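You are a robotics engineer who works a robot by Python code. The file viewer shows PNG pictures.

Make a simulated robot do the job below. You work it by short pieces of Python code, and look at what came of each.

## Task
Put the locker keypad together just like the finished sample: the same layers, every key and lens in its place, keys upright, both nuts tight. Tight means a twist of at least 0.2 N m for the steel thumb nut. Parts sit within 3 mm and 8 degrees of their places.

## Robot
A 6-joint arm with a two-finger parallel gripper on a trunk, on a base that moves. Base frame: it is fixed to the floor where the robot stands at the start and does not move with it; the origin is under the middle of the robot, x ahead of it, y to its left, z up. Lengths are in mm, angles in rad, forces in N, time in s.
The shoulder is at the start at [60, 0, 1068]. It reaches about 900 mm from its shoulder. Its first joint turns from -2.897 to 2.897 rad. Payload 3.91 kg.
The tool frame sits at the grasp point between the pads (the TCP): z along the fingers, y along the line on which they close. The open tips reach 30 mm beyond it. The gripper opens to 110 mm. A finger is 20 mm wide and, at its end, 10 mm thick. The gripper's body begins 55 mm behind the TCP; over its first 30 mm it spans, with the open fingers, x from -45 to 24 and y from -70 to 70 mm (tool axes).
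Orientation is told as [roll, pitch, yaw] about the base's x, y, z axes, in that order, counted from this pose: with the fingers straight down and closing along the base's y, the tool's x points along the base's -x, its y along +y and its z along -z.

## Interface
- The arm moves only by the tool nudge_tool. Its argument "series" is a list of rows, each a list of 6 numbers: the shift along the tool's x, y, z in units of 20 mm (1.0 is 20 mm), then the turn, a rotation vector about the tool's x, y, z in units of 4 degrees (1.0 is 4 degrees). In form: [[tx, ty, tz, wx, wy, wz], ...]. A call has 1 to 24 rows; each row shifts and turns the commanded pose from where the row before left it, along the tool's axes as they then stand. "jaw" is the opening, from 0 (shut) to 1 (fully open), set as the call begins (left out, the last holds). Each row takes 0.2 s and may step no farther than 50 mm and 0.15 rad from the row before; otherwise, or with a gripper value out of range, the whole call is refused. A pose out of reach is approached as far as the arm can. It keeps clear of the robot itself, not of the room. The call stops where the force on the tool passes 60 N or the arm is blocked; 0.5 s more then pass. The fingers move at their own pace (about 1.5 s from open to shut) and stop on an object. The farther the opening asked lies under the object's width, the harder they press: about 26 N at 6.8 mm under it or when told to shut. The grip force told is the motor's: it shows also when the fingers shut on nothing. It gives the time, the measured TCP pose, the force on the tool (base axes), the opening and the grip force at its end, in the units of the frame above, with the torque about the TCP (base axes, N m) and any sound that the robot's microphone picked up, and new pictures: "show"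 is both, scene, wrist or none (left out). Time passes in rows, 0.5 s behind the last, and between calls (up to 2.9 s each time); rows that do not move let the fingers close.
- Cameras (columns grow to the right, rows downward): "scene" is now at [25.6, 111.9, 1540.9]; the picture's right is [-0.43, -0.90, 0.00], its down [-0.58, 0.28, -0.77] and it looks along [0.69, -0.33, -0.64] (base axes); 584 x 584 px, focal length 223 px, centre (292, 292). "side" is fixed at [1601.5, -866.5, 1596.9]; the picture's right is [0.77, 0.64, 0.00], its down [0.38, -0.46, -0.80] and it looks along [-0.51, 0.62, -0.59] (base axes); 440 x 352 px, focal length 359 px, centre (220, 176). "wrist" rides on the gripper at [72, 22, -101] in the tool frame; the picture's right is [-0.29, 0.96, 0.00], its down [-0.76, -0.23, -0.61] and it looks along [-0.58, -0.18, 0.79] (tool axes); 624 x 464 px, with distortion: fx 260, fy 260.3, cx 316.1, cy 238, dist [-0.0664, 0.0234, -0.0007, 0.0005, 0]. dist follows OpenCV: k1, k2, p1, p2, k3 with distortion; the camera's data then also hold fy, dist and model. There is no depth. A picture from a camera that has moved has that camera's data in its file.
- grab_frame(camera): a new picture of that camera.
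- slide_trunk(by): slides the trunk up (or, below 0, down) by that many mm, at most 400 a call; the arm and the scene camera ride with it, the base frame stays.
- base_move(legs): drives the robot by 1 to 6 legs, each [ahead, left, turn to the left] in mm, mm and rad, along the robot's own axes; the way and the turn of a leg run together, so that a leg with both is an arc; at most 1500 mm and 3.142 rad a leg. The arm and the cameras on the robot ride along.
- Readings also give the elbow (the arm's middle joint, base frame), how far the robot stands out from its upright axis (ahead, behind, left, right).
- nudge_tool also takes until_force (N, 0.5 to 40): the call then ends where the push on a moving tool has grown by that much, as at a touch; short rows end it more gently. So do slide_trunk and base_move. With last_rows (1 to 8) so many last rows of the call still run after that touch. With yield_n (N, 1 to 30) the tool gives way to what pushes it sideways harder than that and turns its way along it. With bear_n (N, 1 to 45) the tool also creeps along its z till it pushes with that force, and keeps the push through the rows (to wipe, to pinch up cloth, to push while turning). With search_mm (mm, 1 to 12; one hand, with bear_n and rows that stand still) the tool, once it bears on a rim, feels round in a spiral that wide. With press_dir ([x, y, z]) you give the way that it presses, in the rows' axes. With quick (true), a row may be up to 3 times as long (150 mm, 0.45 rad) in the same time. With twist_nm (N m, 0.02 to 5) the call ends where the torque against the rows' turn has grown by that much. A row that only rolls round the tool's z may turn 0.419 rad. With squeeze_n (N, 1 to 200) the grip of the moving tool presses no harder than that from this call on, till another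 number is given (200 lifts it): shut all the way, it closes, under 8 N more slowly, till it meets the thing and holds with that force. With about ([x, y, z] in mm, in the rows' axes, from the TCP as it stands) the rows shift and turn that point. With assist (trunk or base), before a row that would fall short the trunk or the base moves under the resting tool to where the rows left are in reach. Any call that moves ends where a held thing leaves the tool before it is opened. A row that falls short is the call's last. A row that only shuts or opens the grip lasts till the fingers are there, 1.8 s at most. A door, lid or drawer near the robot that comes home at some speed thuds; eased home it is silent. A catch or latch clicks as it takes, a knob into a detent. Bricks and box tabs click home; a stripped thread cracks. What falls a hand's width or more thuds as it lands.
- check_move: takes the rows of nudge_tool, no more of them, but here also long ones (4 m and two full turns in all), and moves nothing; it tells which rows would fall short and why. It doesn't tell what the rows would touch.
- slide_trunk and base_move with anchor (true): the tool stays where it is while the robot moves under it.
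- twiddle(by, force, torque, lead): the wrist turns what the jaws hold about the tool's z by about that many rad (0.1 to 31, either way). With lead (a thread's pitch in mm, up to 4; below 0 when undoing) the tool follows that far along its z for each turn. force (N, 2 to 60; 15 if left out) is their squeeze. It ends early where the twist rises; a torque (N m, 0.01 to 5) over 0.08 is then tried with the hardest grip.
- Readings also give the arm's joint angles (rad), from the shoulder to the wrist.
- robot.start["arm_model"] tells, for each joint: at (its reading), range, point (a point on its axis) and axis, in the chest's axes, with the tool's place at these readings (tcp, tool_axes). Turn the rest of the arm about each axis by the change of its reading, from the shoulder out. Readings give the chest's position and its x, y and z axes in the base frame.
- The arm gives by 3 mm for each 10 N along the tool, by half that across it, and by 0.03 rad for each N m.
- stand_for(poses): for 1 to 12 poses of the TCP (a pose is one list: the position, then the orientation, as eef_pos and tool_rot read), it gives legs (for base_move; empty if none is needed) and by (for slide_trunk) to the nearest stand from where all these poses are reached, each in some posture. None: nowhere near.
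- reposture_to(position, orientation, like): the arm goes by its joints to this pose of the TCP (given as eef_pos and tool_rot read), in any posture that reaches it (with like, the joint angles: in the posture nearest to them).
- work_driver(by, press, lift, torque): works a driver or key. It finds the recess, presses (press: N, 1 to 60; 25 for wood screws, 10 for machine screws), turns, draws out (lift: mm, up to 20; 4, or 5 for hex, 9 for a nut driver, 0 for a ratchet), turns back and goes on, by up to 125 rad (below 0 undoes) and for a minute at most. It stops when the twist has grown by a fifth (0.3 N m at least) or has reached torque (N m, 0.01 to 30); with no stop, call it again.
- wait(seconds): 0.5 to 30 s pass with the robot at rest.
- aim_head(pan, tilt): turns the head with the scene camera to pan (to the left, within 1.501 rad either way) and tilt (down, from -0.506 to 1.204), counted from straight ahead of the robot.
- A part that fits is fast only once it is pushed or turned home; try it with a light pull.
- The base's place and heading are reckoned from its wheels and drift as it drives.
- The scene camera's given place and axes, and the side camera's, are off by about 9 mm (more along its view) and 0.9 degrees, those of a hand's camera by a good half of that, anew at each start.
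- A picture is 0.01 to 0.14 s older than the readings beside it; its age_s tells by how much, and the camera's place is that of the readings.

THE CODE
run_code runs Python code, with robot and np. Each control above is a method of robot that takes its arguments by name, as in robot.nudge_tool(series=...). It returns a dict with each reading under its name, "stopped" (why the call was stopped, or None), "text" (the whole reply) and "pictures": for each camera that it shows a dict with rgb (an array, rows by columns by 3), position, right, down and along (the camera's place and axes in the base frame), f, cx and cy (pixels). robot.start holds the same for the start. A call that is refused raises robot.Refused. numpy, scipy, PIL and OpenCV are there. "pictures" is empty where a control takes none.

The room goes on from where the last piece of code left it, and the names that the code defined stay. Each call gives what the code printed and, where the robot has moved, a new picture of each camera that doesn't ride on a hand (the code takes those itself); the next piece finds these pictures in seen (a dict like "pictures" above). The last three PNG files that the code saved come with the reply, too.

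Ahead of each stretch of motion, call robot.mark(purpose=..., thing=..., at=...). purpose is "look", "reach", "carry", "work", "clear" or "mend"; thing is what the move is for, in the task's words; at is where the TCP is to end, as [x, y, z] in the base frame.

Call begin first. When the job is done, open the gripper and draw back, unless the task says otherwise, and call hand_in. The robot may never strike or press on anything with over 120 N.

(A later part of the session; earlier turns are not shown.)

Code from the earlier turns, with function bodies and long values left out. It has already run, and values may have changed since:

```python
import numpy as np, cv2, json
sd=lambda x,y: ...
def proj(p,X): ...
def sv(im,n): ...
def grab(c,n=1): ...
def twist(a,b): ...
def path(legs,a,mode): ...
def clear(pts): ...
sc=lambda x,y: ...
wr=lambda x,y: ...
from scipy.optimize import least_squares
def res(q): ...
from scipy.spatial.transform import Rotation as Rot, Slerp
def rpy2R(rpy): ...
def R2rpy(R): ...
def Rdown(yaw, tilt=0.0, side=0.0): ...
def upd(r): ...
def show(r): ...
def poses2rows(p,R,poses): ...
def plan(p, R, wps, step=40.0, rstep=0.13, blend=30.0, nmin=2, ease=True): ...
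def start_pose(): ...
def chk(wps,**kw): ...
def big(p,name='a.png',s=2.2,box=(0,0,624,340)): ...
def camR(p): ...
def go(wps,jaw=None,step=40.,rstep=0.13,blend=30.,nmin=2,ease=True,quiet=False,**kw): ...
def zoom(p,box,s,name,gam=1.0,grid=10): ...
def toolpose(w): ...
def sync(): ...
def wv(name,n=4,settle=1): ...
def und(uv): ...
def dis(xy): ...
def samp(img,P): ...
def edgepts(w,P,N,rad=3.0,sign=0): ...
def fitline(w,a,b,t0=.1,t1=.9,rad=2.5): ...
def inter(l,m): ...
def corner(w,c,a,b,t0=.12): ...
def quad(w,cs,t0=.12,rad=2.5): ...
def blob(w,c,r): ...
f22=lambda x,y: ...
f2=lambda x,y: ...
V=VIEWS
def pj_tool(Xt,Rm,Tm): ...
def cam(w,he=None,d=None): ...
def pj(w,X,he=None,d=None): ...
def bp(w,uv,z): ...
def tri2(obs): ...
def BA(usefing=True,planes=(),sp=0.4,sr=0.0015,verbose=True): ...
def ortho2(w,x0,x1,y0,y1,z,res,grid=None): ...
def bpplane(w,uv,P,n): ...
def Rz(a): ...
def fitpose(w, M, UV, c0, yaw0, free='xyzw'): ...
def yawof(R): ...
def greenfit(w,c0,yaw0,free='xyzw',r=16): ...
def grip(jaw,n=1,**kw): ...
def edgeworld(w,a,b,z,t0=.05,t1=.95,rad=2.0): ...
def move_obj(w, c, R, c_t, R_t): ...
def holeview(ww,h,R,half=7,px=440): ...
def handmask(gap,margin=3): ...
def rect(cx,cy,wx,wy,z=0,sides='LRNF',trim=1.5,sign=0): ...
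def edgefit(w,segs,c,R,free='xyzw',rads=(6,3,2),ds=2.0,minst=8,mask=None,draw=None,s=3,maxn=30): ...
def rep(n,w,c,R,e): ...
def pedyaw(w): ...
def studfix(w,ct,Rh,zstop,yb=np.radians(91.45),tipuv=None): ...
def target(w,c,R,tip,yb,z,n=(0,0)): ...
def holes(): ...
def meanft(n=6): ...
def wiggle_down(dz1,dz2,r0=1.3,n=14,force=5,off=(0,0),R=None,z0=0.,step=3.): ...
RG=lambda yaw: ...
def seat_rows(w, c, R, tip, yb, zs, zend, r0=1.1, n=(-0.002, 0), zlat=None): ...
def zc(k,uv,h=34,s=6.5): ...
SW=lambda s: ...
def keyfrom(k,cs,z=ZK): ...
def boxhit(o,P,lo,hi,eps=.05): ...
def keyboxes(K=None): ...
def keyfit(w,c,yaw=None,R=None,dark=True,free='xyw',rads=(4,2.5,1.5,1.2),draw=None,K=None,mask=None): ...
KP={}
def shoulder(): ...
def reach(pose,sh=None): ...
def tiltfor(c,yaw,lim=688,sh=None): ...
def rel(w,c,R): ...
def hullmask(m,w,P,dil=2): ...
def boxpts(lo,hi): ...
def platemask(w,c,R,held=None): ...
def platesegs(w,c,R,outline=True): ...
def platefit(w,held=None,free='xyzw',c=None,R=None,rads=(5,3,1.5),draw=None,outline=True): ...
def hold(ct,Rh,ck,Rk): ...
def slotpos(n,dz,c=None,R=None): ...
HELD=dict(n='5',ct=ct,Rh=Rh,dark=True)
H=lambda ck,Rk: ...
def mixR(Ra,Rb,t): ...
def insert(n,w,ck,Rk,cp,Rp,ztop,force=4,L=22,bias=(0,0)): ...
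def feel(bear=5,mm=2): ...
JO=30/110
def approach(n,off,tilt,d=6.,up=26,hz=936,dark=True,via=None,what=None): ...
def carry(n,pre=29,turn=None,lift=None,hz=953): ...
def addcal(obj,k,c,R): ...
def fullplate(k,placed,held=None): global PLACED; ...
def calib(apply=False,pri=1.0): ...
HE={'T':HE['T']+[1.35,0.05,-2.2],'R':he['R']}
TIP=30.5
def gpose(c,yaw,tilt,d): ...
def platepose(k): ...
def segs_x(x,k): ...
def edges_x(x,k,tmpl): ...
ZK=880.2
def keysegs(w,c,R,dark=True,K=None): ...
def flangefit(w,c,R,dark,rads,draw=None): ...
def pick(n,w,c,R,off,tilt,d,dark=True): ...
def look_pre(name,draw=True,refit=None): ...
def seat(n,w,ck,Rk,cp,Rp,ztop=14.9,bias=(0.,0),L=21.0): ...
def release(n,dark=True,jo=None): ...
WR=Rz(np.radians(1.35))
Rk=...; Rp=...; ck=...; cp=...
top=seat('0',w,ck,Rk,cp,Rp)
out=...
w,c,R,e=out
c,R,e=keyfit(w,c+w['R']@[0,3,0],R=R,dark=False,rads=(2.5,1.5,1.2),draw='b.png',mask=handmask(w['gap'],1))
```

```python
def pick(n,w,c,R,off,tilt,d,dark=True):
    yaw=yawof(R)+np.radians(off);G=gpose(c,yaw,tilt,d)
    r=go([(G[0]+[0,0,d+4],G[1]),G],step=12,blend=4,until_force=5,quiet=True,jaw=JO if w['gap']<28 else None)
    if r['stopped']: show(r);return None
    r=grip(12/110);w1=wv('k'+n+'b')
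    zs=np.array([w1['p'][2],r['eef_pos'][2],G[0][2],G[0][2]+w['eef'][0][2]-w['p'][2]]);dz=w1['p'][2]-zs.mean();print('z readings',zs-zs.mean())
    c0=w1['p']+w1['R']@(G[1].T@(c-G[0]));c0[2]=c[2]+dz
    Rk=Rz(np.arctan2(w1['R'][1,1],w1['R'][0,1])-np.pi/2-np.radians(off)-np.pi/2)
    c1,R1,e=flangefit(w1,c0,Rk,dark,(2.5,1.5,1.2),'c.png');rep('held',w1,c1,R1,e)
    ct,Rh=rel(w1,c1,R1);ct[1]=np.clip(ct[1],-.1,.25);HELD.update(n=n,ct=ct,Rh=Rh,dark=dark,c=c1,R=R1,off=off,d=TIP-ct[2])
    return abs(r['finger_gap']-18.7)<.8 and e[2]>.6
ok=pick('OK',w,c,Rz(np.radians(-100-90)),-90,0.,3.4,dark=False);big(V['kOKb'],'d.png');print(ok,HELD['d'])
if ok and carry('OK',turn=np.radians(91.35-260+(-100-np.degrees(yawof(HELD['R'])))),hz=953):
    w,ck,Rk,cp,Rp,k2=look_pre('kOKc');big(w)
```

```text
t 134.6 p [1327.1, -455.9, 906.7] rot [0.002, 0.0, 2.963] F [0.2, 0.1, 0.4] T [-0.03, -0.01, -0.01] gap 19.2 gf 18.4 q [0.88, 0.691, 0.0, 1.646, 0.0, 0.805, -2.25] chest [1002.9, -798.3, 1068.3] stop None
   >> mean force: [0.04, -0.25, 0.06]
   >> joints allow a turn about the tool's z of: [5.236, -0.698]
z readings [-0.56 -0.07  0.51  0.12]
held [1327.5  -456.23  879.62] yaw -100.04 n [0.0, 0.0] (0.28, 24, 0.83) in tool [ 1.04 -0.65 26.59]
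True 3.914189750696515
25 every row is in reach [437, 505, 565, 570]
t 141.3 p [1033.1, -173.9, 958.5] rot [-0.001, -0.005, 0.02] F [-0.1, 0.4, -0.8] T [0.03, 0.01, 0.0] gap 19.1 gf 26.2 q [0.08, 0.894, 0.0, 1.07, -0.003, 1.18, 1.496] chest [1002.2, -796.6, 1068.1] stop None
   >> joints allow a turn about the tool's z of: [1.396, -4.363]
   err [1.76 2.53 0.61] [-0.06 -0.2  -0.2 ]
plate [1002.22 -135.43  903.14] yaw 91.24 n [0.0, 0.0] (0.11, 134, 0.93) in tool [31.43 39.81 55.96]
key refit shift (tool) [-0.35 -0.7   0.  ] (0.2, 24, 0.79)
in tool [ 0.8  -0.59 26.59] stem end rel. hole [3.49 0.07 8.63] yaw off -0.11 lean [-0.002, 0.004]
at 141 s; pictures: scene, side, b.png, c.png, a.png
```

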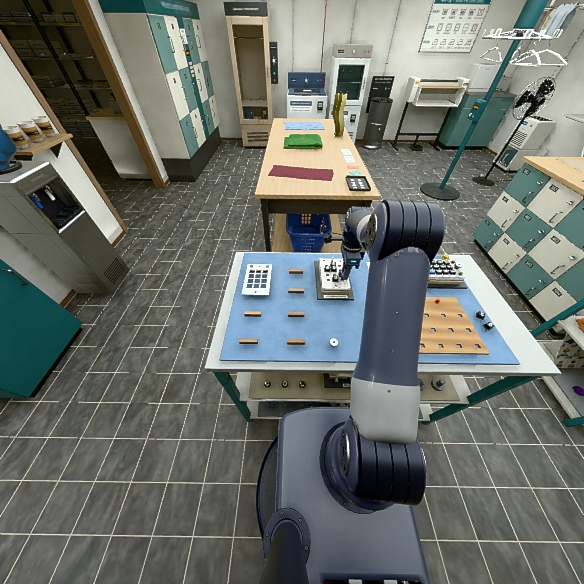

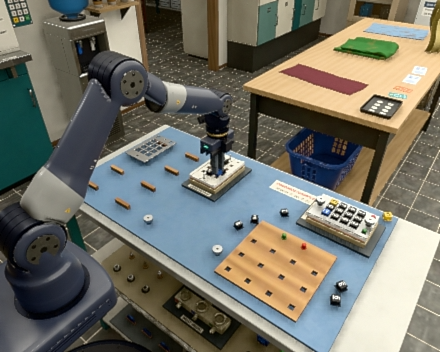

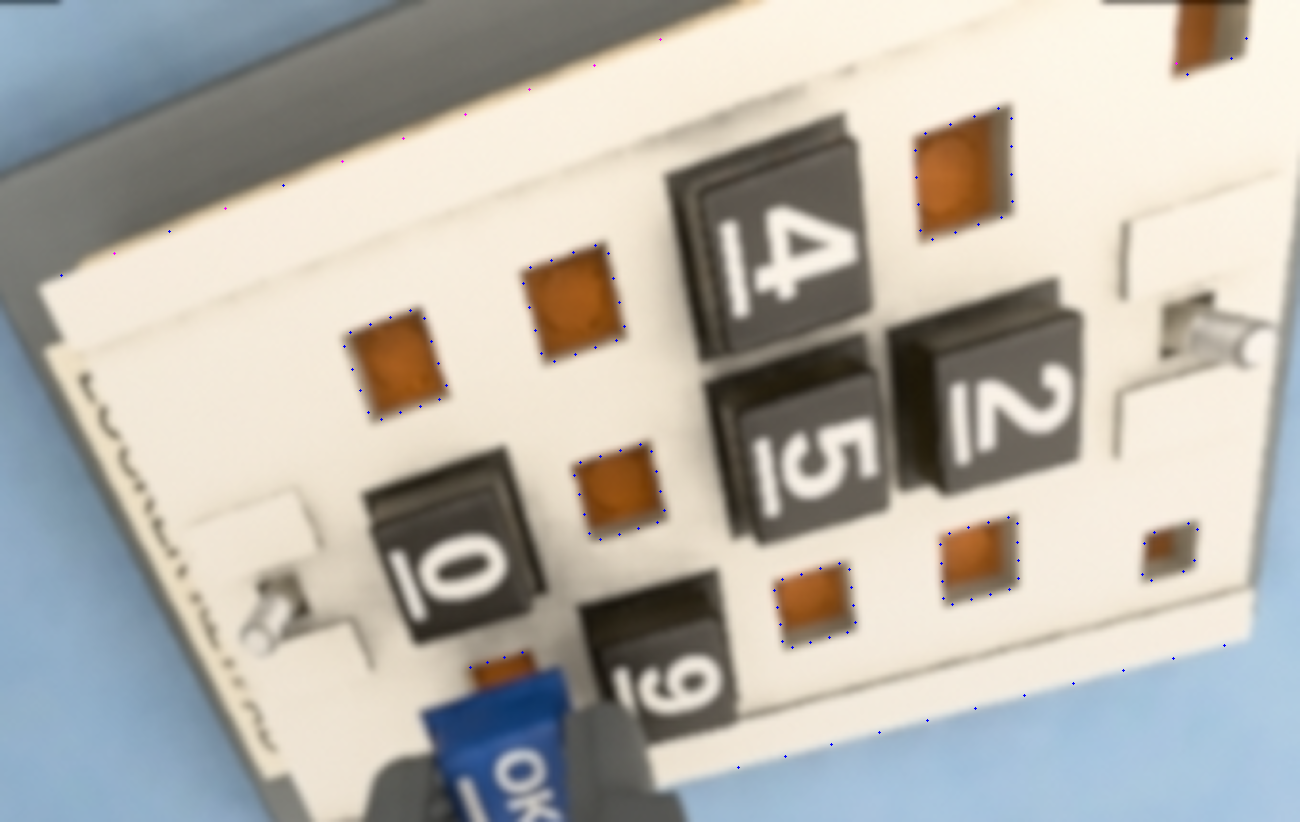

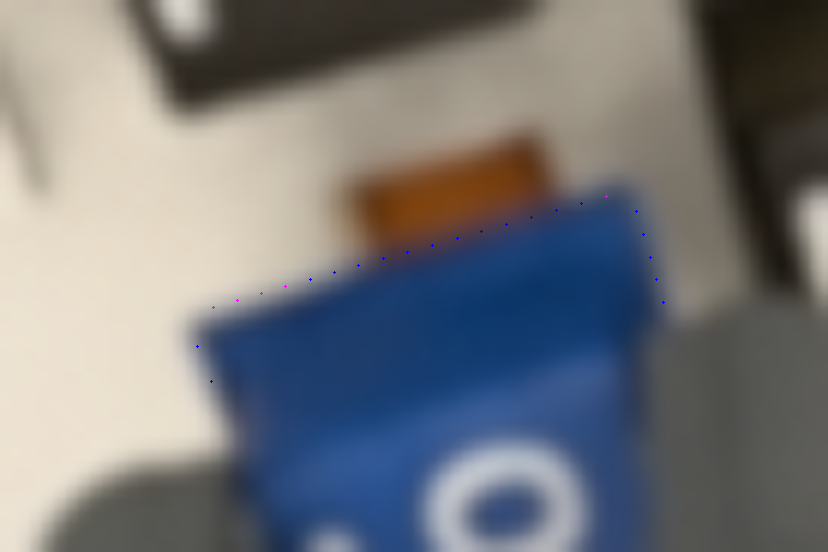

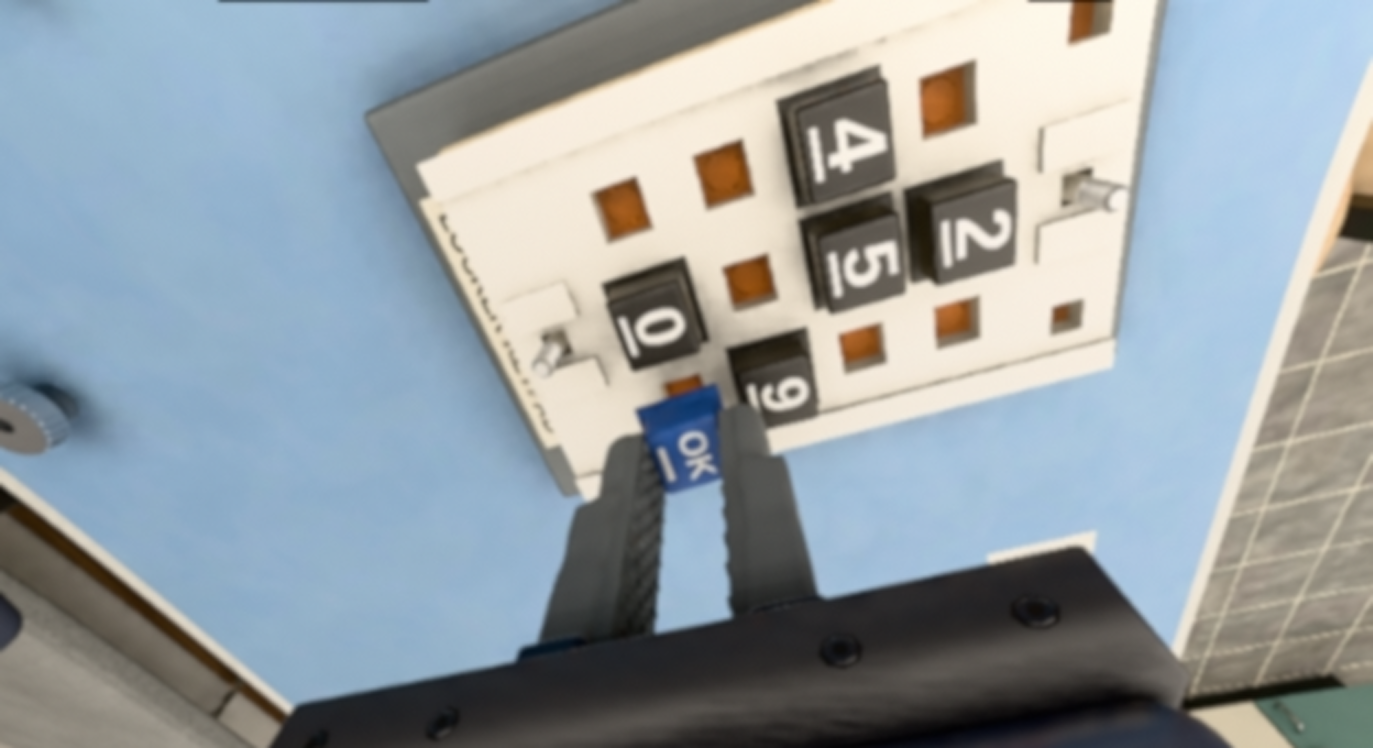

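```python
def rollfit(w,dark,draw='c.png',pri=(1.,8.,3.,2.)):
    ct=HELD['ct'].copy();ct[1]=0.1;Rh=HELD['Rh'];m=handmask(w['gap'],0);x=np.zeros(4)
    def un(x):
        D=Rot.from_rotvec(np.radians(x[1:4])).as_matrix();piv=ct+[0,0,2]
        c=piv+D@(ct-piv)+[x[0],0,0];return c,D@Rh
    for rad in(2.5,1.5,1.2,1.2):
        c,R=un(x);cw=w['p']+w['R']@c;Rw=w['R']@R;Ms=[];Qs=[];Ns=[]
        for a,b,sg in keysegs(w,cw,Rw,dark):
            M=a+(b-a)*np.linspace(0,1,max(3,int(np.linalg.norm(b-a)/1.1)))[:,None];d=(b-a)/np.linalg.norm(b-a)
            P=pj(w,M@Rw.T+cw);T=pj(w,(M+.1*d)@Rw.T+cw)-P;T/=np.linalg.norm(T,axis=1)[:,None];N=np.c_[-T[:,1],T[:,0]]
            N*=np.sign(((pj(w,(M+.1*np.array([d[1],-d[0],0]))@Rw.T+cw)-P)*N).sum(1))[:,None]
            Q,st,_=edgepts(w,P,N,rad,sg);ok=(st>8)&(m[P[:,1].round().astype(int),P[:,0].round().astype(int)]==0);Ms.append(M[ok]);Qs.append(Q[ok]);Ns.append(N[ok])
        M,Q,N=map(np.vstack,(Ms,Qs,Ns));wt=np.where(M[:,2]<0,1,.5)
        def f(x):
            c,R=un(x);return np.r_[((pj_tool(M@R.T+c,HE['R'],HE['T'])-Q)*N).sum(1)*wt,.3*x/np.array(pri)]
        s=least_squares(f,x,loss='soft_l1',f_scale=.25);x=s.x
    c,R=un(x);print('shift x %.2f, roll/pitch/yaw'%x[0],x[1:],'med',np.median(np.abs(s.fun)).round(2),len(M))
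    if draw:
        P=pj_tool(M@R.T+c,HE['R'],HE['T']);im=zoom(w,(275,165,345,235),12,None,.7,0)
        for u in P: cv2.circle(im,tuple(np.round((u-[275,165]+.5)*12-.5).astype(int).tolist()),2,(255,0,0),-1)
        sv(im,draw)
    return c,R,x
for k in('k0c','k4c'):
    keep=dict(HELD);HELD.update(ct={'k0c':np.array([.63,.08,24.68]),'k4c':np.array([-.99,.07,23.84])}[k],Rh=V[k[:2]+'b']['R'].T@Rz(np.radians({'k0c':9.21,'k4c':13.81}[k]-90)));rollfit(V[k],True,None);HELD.update(keep)
rollfit(V['kOKb'],False,'b.png');cf,Rf,x=rollfit(w,False)
```

```text
shift x 0.49, roll/pitch/yaw [-4.73  1.53 -7.22] med 0.3 44
shift x 0.37, roll/pitch/yaw [ 0.12 -3.64 -0.15] med 0.16 50
shift x 0.34, roll/pitch/yaw [ 2.89 -1.89 -1.8 ] med 0.11 53
shift x 0.16, roll/pitch/yaw [ 3.48 -2.14 -1.34] med 0.07 53
at 141 s; pictures: b.png, c.png
```

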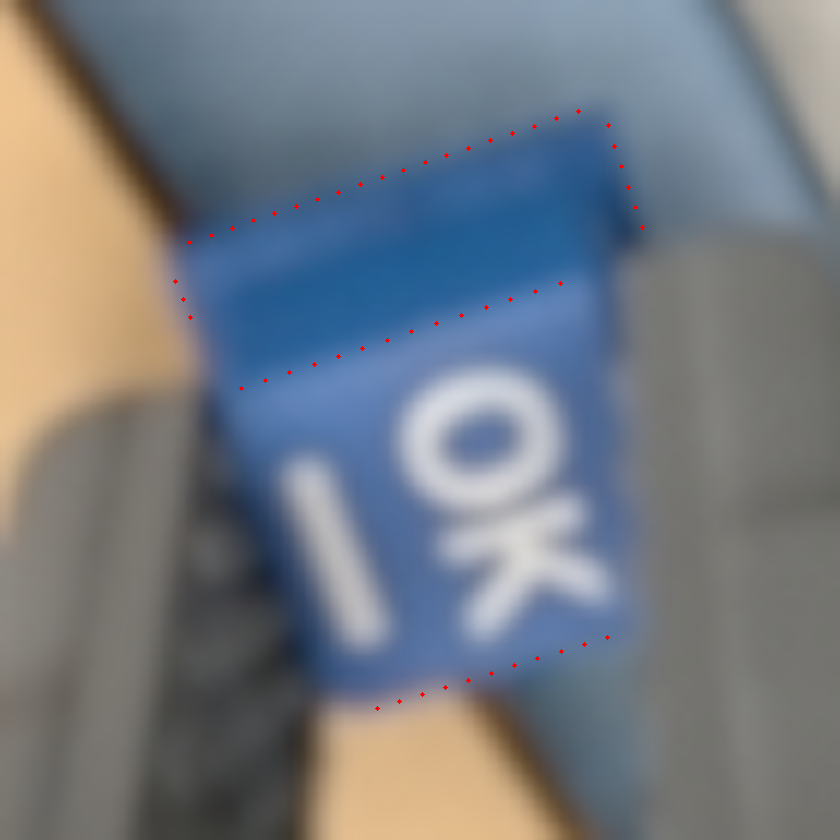

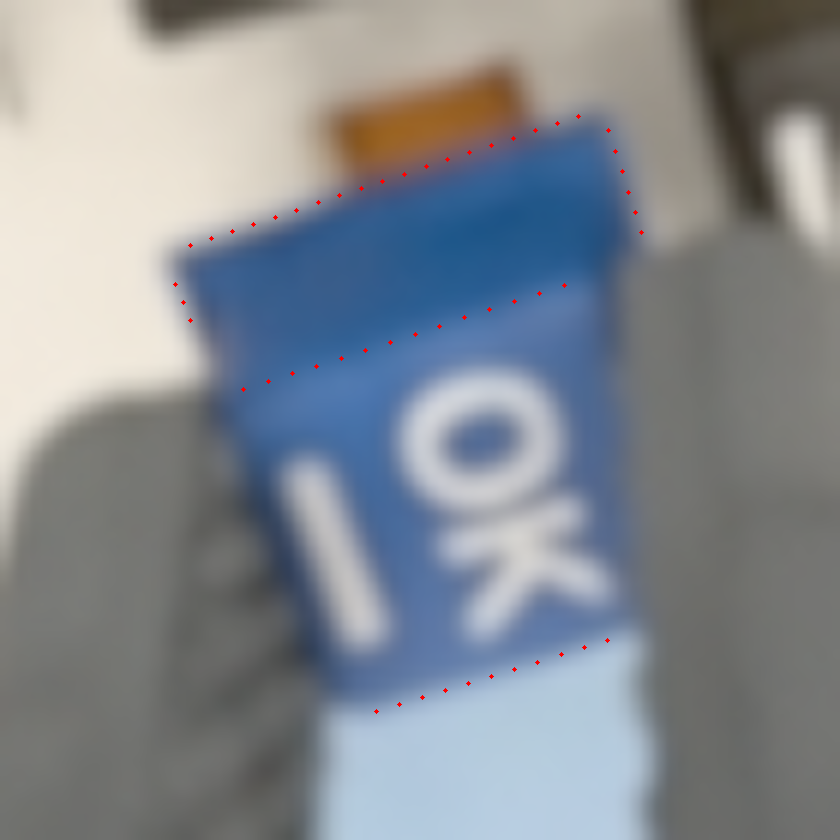

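```python
def setroll(roll,yaw=0.,xc=None):
    ct=HELD['ct'].copy();ct[1]=0.1
    if xc is not None: ct[0]=xc
    D=Rot.from_rotvec(np.radians([roll,0,yaw])).as_matrix();piv=ct+[0,0,2];HELD['ct']=piv+D@(ct-piv);HELD['Rh']=D@HELD['Rh']
setroll(3.4,-.6,.7)
ck=w['p']+w['R']@HELD['ct'];Rk=w['R']@HELD['Rh'];print((ck+Rk@[0,0,-21]-slotpos('OK',0,cp,Rp))@Rp)
top=seat('OK',w,ck,Rk,cp,Rp,ztop=17.9)
w=V['kOKe'] if 'kOKe' in V else V['kOKd'];big(w,'d.png');rollfit(w,False,'b.png')
```

```text
[ 3.59 -0.37  8.66]
t 142.9 p [1028.8, -176.1, 950.2] rot [0.061, -0.002, 0.011] F [-0.4, -0.1, -0.4] T [-0.01, 0.02, 0.02] gap 19.1 gf 26.0 q [0.073, 0.867, 0.0, 1.147, 0.002, 1.068, 1.508] chest [1002.3, -796.8, 1068.1] stop stopped in row 5: the force on the tool changed by as much as was asked; the commanded pose now lies on the row's line, as far along as the tool got
   >> joints allow a turn about the tool's z of: [1.396, -4.538]
   >> stopped in row 5: the force on the tool changed by as much as was asked; the commanded pose now lies on the row's line, as far along as the tool got
plate [1002.29 -135.04  903.02] yaw 91.29 n [0.0, 0.0] (0.12, 136, 0.93) in tool [27.21 38.33 50.09]
in tool [ 0.7   0.22 26.59] stem end rel. hole [-0.99  0.74  0.21] yaw off -0.09 lean [-0.001, -0.001]
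t 160.1 p [1029.2, -180.3, 946.1] rot [0.098, 0.0, 0.031] F [-1.4, 2.8, 0.1] T [0.15, 0.07, -0.03] gap 19.1 gf 26.0 q [0.08, 0.845, 0.0, 1.204, 0.01, 0.993, 1.478] chest [1002.2, -796.4, 1067.9] stop None
   >> mean force: [0.1, -0.11, 4.57]
   >> joints allow a turn about the tool's z of: [1.396, -4.363]
   >> the tool went since the first touch: [1.3, -3.8, -0.7]
plate [1002.77 -136.23  902.12] yaw 91.43 n [0.0, 0.0] (0.14, 137, 1.0) in tool [27.38 40.26 47.94]
in tool [ 0.7   0.22 26.59] stem end rel. hole [-0.09 -0.47 -3.61] yaw off 0.96 lean [0.002, -0.038]
cap top over plate 17.4
shift x 0.08, roll/pitch/yaw [-1.32 -3.54 -0.05] med 0.13 52
at 160 s; pictures: scene, side, d.png, b.png
```

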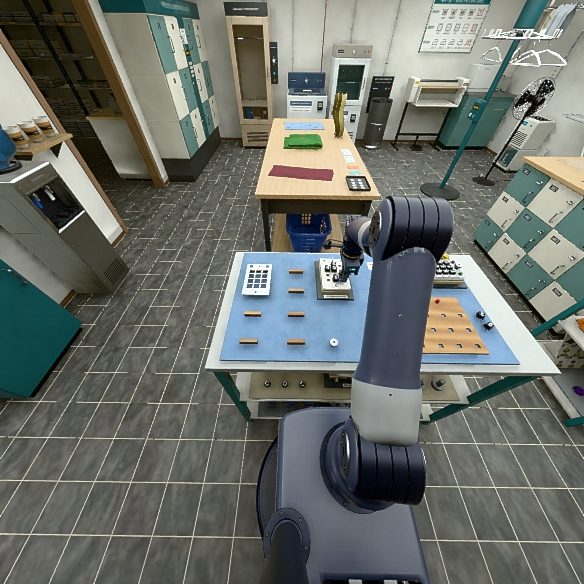

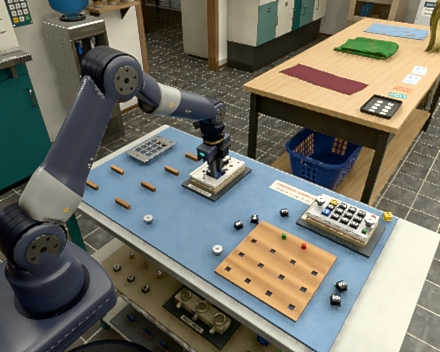

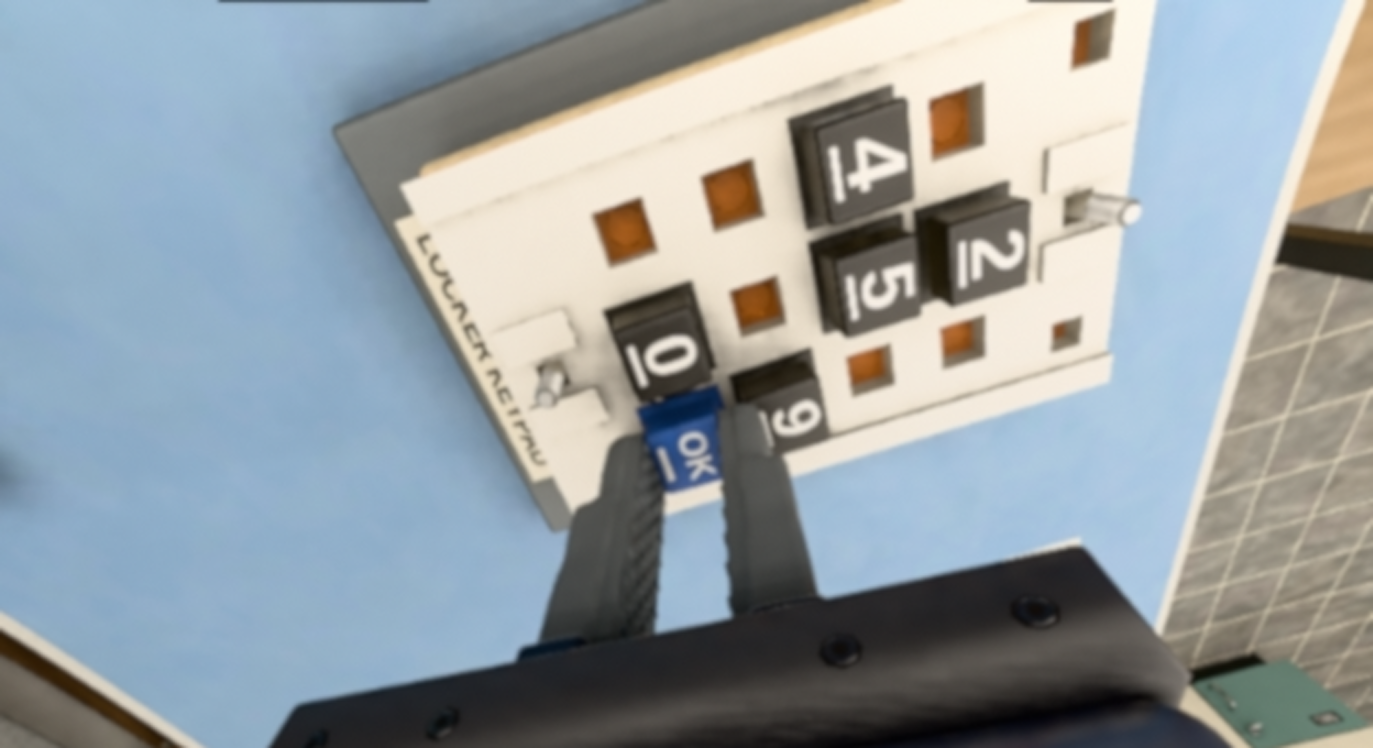

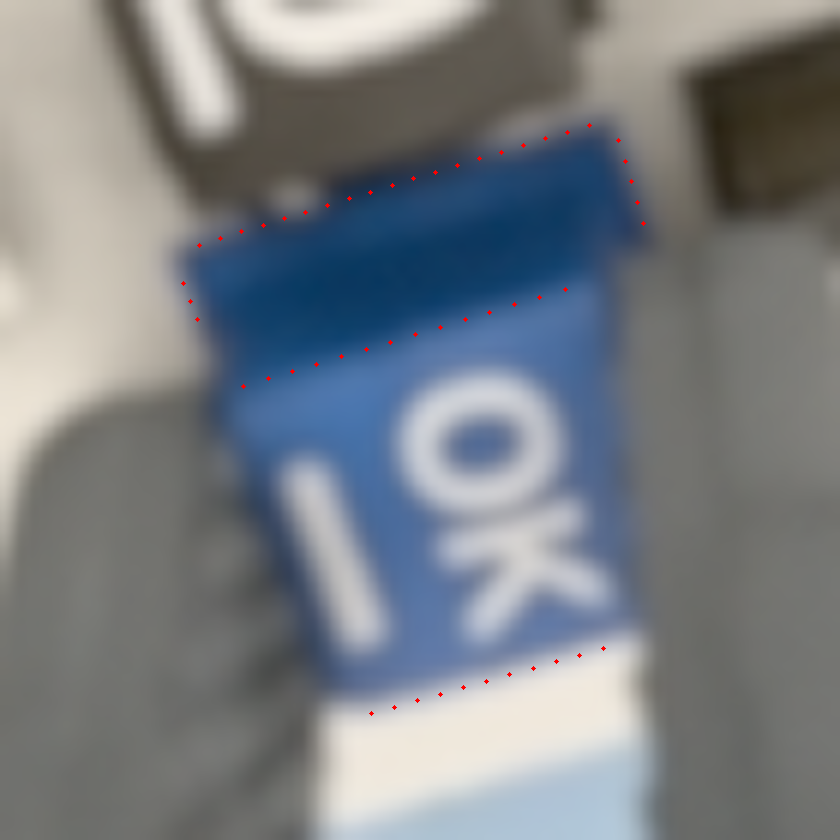

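```python
w=release('OK',jo=26/110)
cp,Rp,_=w['plate']
sv(np.hstack([holeview(w,slotpos(n,15.3,cp,Rp),Rp,15,330) for n in('OK','9','0','5')]),'c.png')
```

```text
t 160.7 p [1031.0, -181.1, 946.8] rot [0.089, -0.01, 0.034] F [-0.2, 0.2, -0.1] T [-0.03, 0.0, 0.02] gap 26.1 gf 0.1 q [0.077, 0.848, 0.0, 1.197, -0.003, 1.005, 1.485] chest [1002.4, -796.8, 1068.1] stop None
   >> mean force: [-0.52, 1.22, 0.03]
   >> joints allow a turn about the tool's z of: [1.396, -4.363]
plate [1003.51 -136.37  902.24] yaw 91.31 n [0.0, 0.0] (0.14, 135, 0.99) in tool [28.25 41.83 47.53]
at 161 s; pictures: scene, side, a.png, c.png
```

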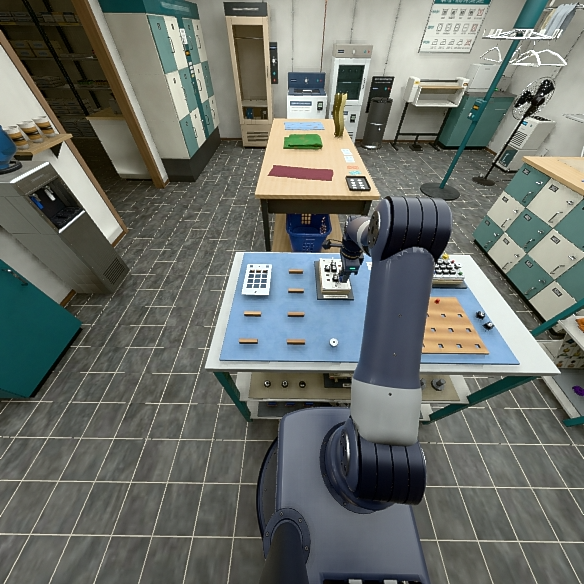

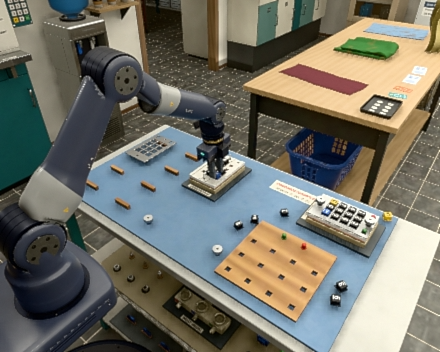

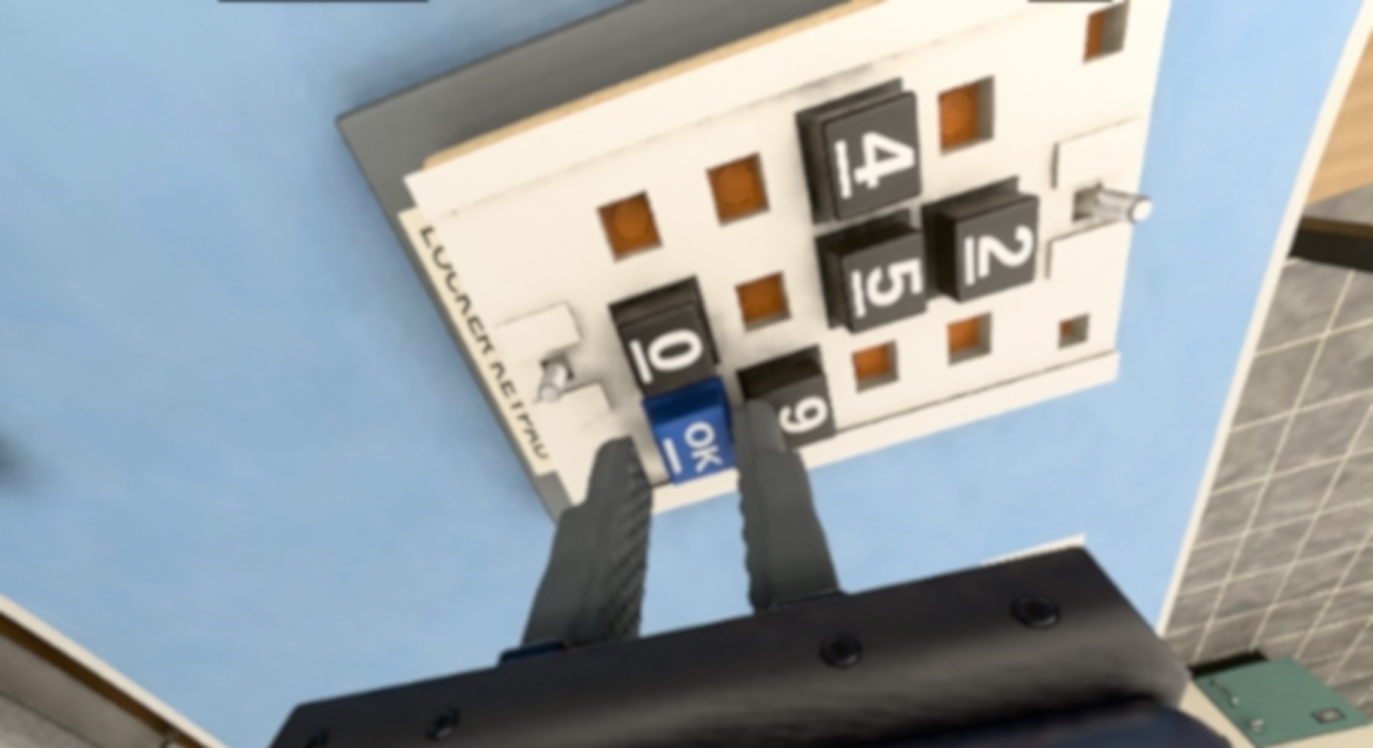

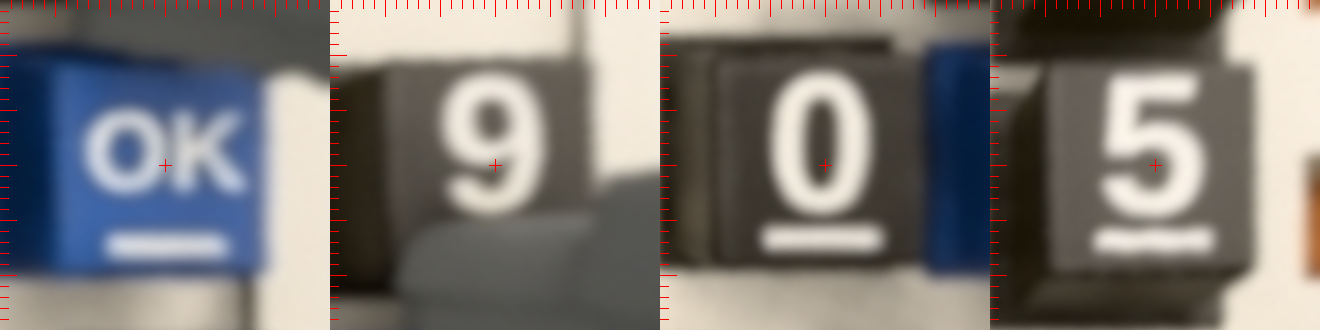

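```python
out=approach('3',90,0.,hz=938)
w,c,R,e=out
```

```text
15 every row is in reach [548, 667, 680]
t 164.9 p [1511.9, -309.6, 927.0] rot [0.001, 0.006, -0.5] F [1.3, 0.1, -0.3] T [-0.02, -0.01, 0.01] gap 26.1 gf 0.1 q [0.897, 1.262, 0.0, 0.445, 0.005, 1.436, 1.199] chest [1004.6, -796.6, 1068.5] stop None
   >> joints allow a turn about the tool's z of: [1.745, -4.189]
   err [ -3.73 -11.65  -3.7 ] [ 0.21  0.28 -0.89]
3 [1515.82 -296.71  880.2 ] yaw -118.85 n [0.0, 0.0] (0.14, 47, 1.0) in tool [ 3.72 12.25 46.25]
at 165 s; pictures: scene, side, a.png, b.png
```

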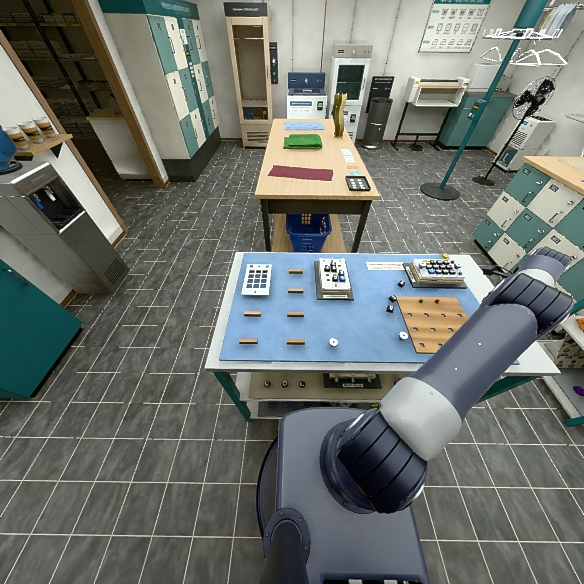

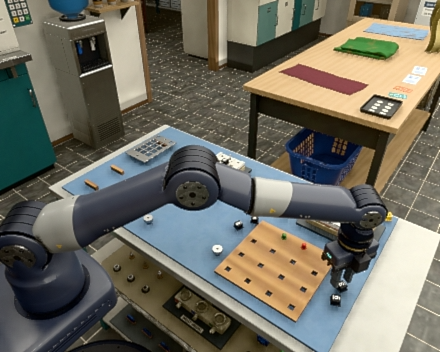

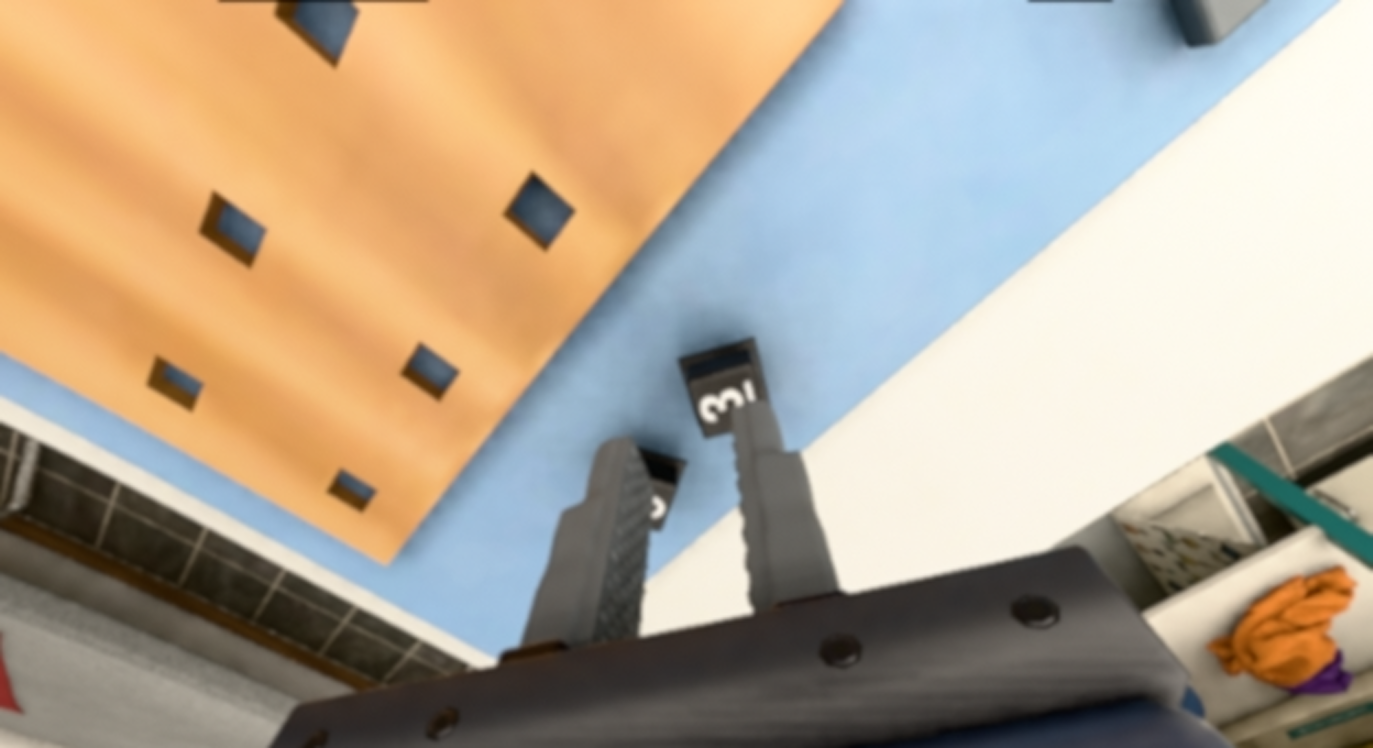

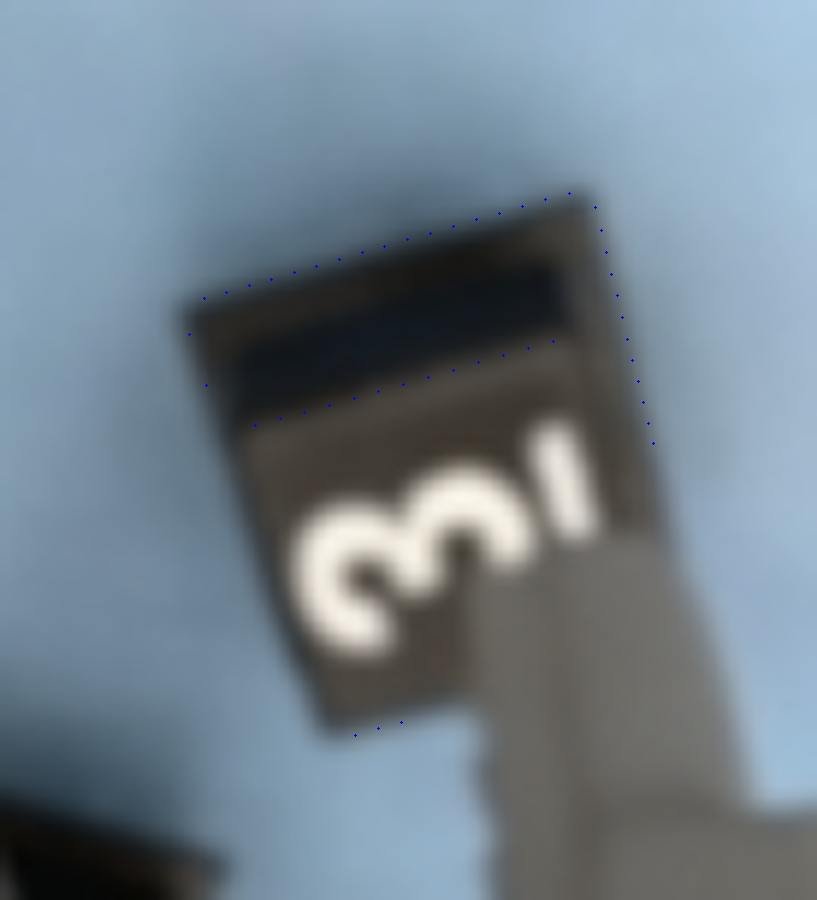

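```python
def pick(n,w,c,R,off,tilt,d,dark=True):
    yaw=yawof(R)+np.radians(off);G=gpose(c,yaw,tilt,d);lat=np.linalg.norm((G[0]-w['p'])[:2])
    r=go([(G[0]+[0,0,d+(9 if lat>4 else 5)],G[1]),G],step=10,blend=3,until_force=5,quiet=True,jaw=JO if w['gap']<28 else None)
    if r['stopped']: show(r);return None
    r=grip(12/110);w1=wv('k'+n+'b')
    zs=np.array([w1['p'][2],r['eef_pos'][2],G[0][2],G[0][2]+w['eef'][0][2]-w['p'][2]]);dz=w1['p'][2]-zs.mean();print('z readings',zs-zs.mean())
    c0=w1['p']+w1['R']@(G[1].T@(c-G[0]));c0[2]=c[2]+dz
    Rk=Rz(np.arctan2(w1['R'][1,1],w1['R'][0,1])-np.pi/2-np.radians(off)-np.pi/2)
    c1,R1,e=flangefit(w1,c0,Rk,dark,(2.5,1.5,1.2),'c.png');rep('held',w1,c1,R1,e)
    ct,Rh=rel(w1,c1,R1);y=ct[1];ct[1]=np.clip(ct[1],-.1,.25);HELD.update(n=n,ct=ct,Rh=Rh,dark=dark,c=c1,R=R1,off=off,d=TIP-ct[2],y=y)
    return abs(r['finger_gap']-18.8)<.8 and e[2]>.6
def turnto(sign):
    a=(yawof(WR)-yawof(HELD['R']))%(2*np.pi);return a if sign>0 else a-2*np.pi
ok=pick('3',w,c,R,90,0.,6.);big(V['k3b'],'d.png');print(ok,HELD['d'])
if ok and carry('3',turn=turnto(+1),hz=953):
    w,ck,Rk,cp,Rp,k2=look_pre('k3c');big(w);big(V['k3b'],'d.png')
```

```text
t 167.4 p [1513.9, -294.0, 904.9] rot [0.0, 0.006, -0.5] F [0.3, -0.2, 0.2] T [0.0, -0.01, 0.04] gap 19.1 gf 19.0 q [0.883, 1.34, 0.0, 0.349, 0.005, 1.456, 1.211] chest [1004.7, -796.5, 1068.5] stop None
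   >> mean force: [-0.14, -0.04, -0.07]
   >> joints allow a turn about the tool's z of: [1.745, -4.189]
z readings [-0.37  0.07 -0.13  0.43]
held [1514.68 -295.04  879.83] yaw -118.74 n [0.0, 0.0] (0.08, 23, 1.0) in tool [-0.08  0.08 24.63]
True 5.869785674869963
31 every row is in reach [679, 622, 646, 647]
t 175.2 p [1028.3, -92.8, 954.7] rot [0.0, 0.011, -3.123] F [0.3, -0.9, -0.3] T [-0.01, 0.01, 0.01] gap 18.8 gf 25.9 q [0.063, 1.138, 0.0, 0.604, -0.01, 1.398, -1.63] chest [1002.5, -797.4, 1068.3] stop None
   >> joints allow a turn about the tool's z of: [4.538, -1.222]
   err [-0.08  2.76 -1.23] [-0.15 -0.31 -0.29]
plate [1002.78 -137.28  901.49] yaw 91.30 n [0.0, 0.0] (0.1, 68, 1.0) in tool [-27.61  42.78  52.56]
key refit shift (tool) [-0.11 -0.02 -0.  ] (0.17, 23, 1.0)
in tool [-0.15  0.07 24.63] stem end rel. hole [0.3  2.12 7.26] yaw off -0.05 lean [-0.005, 0.002]
at 175 s; pictures: scene, side, c.png, a.png, d.png
```

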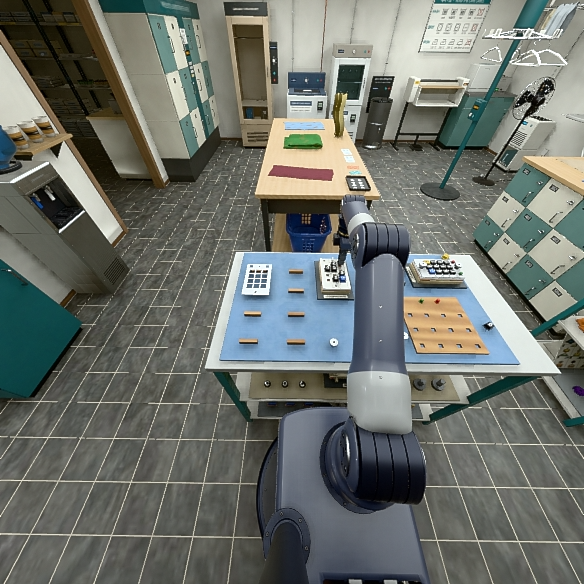

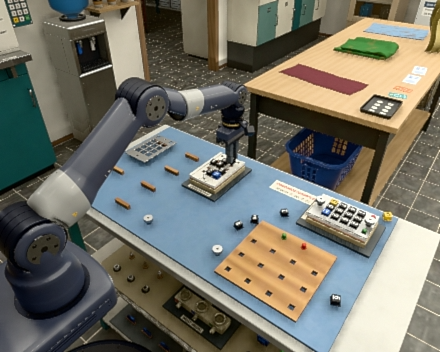

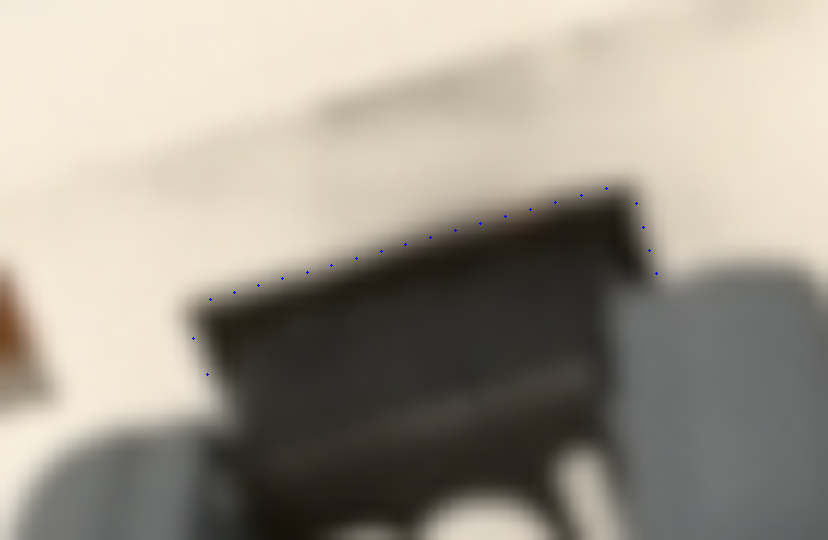

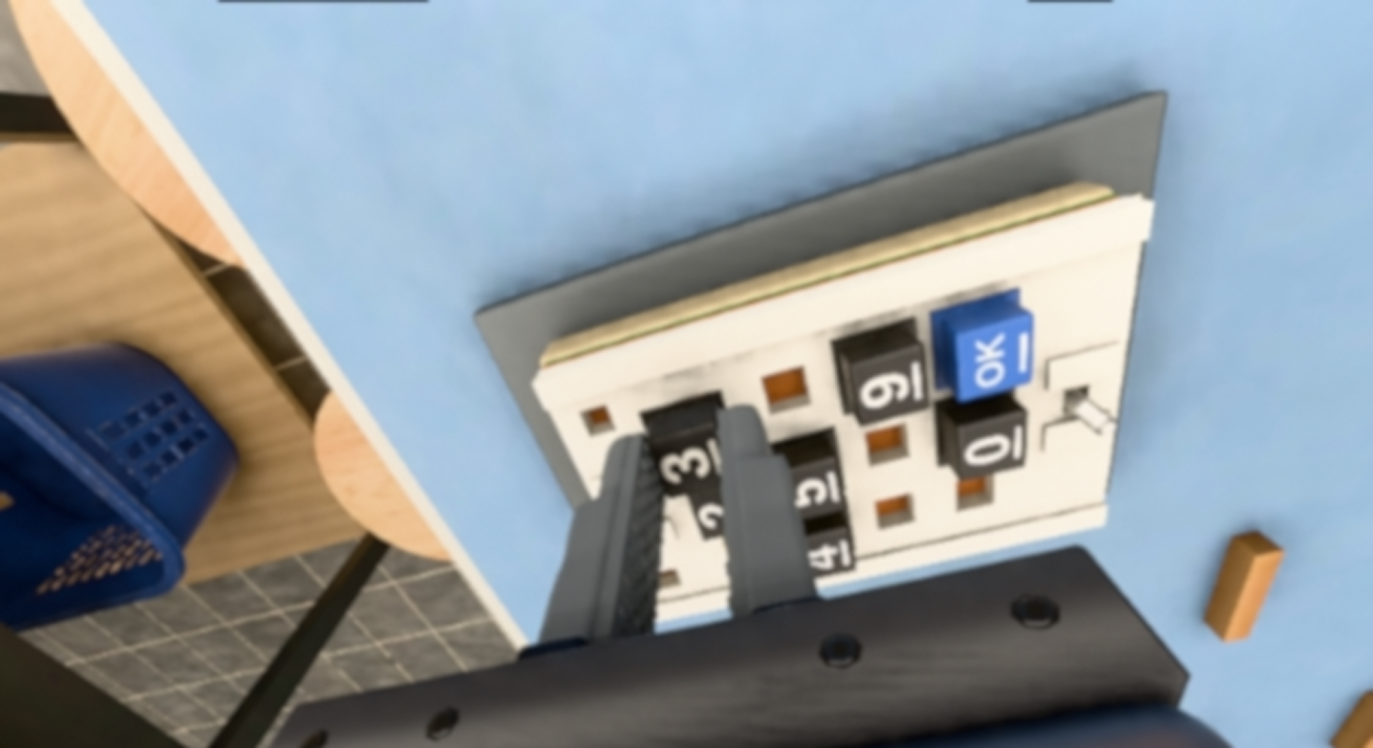

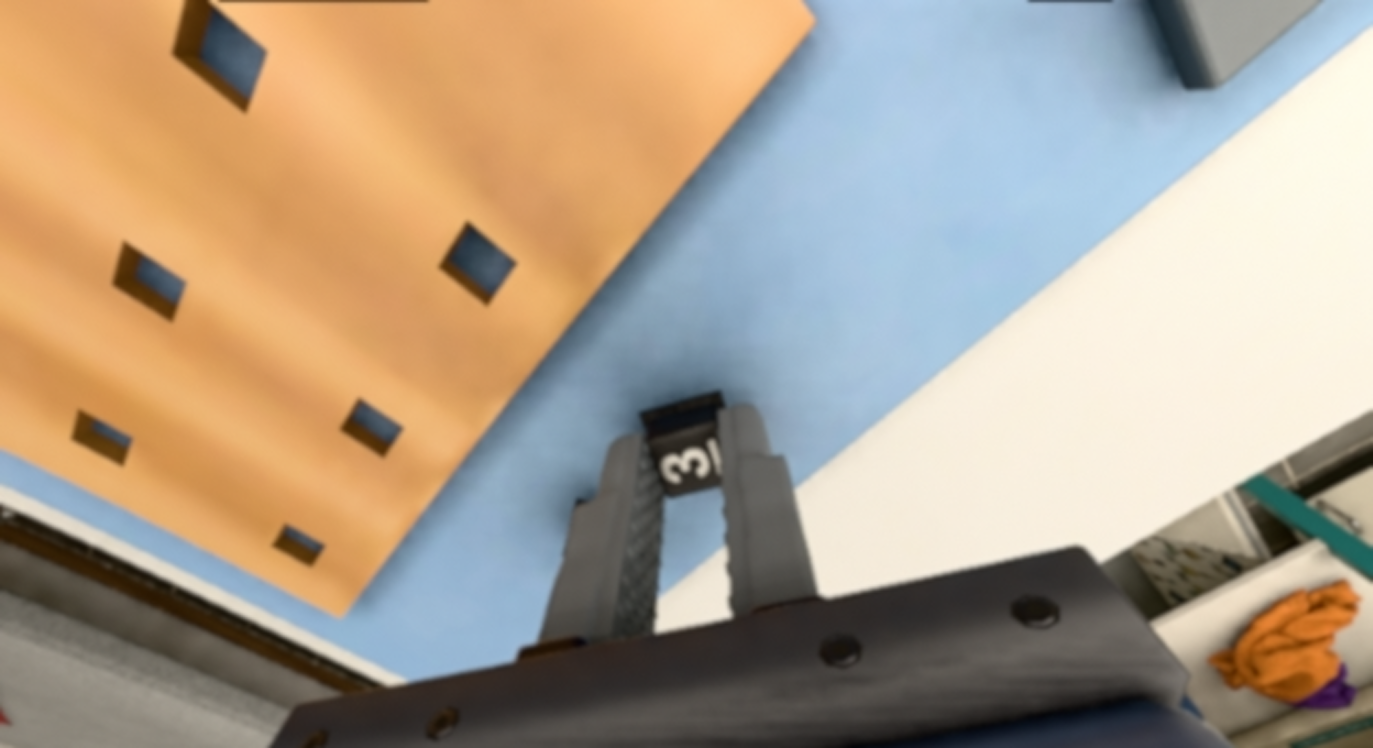

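```python
def insert(n,w,ck,Rk,cp,Rp,ztop,force=4,L=21,bias=(0,0),gain=.85):
    ct,Rh=rel(w,ck,Rk);Rt=Rz(yawof(Rp)-np.pi/2);b=(ck+Rk@[0,0,-L]-slotpos(n,0,cp,Rp))*(1-gain);b[2]=0
    T=lambda dz:hold(ct,Rh,slotpos(n,dz,cp,Rp)+b,Rt)
    z0=ck[2]-cp[2];zs=[max(L+3.5,min(z0,(z0+L+2.5)/2)),L+2.5,L+1.5]
    m=int(np.ceil((L+1.5-ztop)/2.5));zs+=[L+1.5+(ztop-L-1.5)*(i+1)/m for i in range(m)]
    r=upd(robot.nudge_tool(series=poses2rows(w['p'],w['R'],[T(z) for z in zs]),until_force=force));show(r);return r
top=seat('3',w,ck,Rk,cp,Rp)
if top<17.5:
    w=release('3')
g=V['k3a'];c=bp(g,f22(650,500),ZK);print(c);sv(ortho2(g,1495,1545,-370,-320,ZK,.1,10),'b.png')
```

```text
t 176.8 p [1028.7, -96.1, 943.6] rot [0.001, 0.004, -3.122] F [0.1, 0.3, 2.7] T [-0.01, 0.01, 0.04] gap 18.8 gf 25.8 q [0.066, 1.143, 0.0, 0.634, -0.002, 1.363, -1.634] chest [1002.6, -797.5, 1068.3] stop None
   >> joints allow a turn about the tool's z of: [4.538, -1.222]
plate [1002.32 -138.53  901.43] yaw 91.28 n [0.0, 0.0] (0.11, 52, 1.0) in tool [-27.32  40.22  40.86]
in tool [-0.15  0.07 24.63] stem end rel. hole [ 0.12 -0.44 -4.61] yaw off -0.07 lean [0.0, 0.002]
cap top over plate 16.4
t 177.4 p [1028.3, -96.0, 942.0] rot [0.001, 0.005, -3.122] F [-0.7, 0.8, 0.2] T [0.03, 0.03, 0.0] gap 30.0 gf 0.0 q [0.066, 1.143, 0.0, 0.635, -0.003, 1.361, -1.632] chest [1002.5, -797.5, 1068.2] stop None
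   >> mean force: [-0.1, 0.11, 1.37]
   >> joints allow a turn about the tool's z of: [4.538, -1.222]
plate [1004.16 -137.83  901.39] yaw 91.37 n [0.0, 0.0] (0.08, 46, 1.0) in tool [-27.44  40.14  38.9 ]
[1522.58 -337.93  880.2 ]
at 177 s; pictures: scene, side, c.png, a.png, b.png
```

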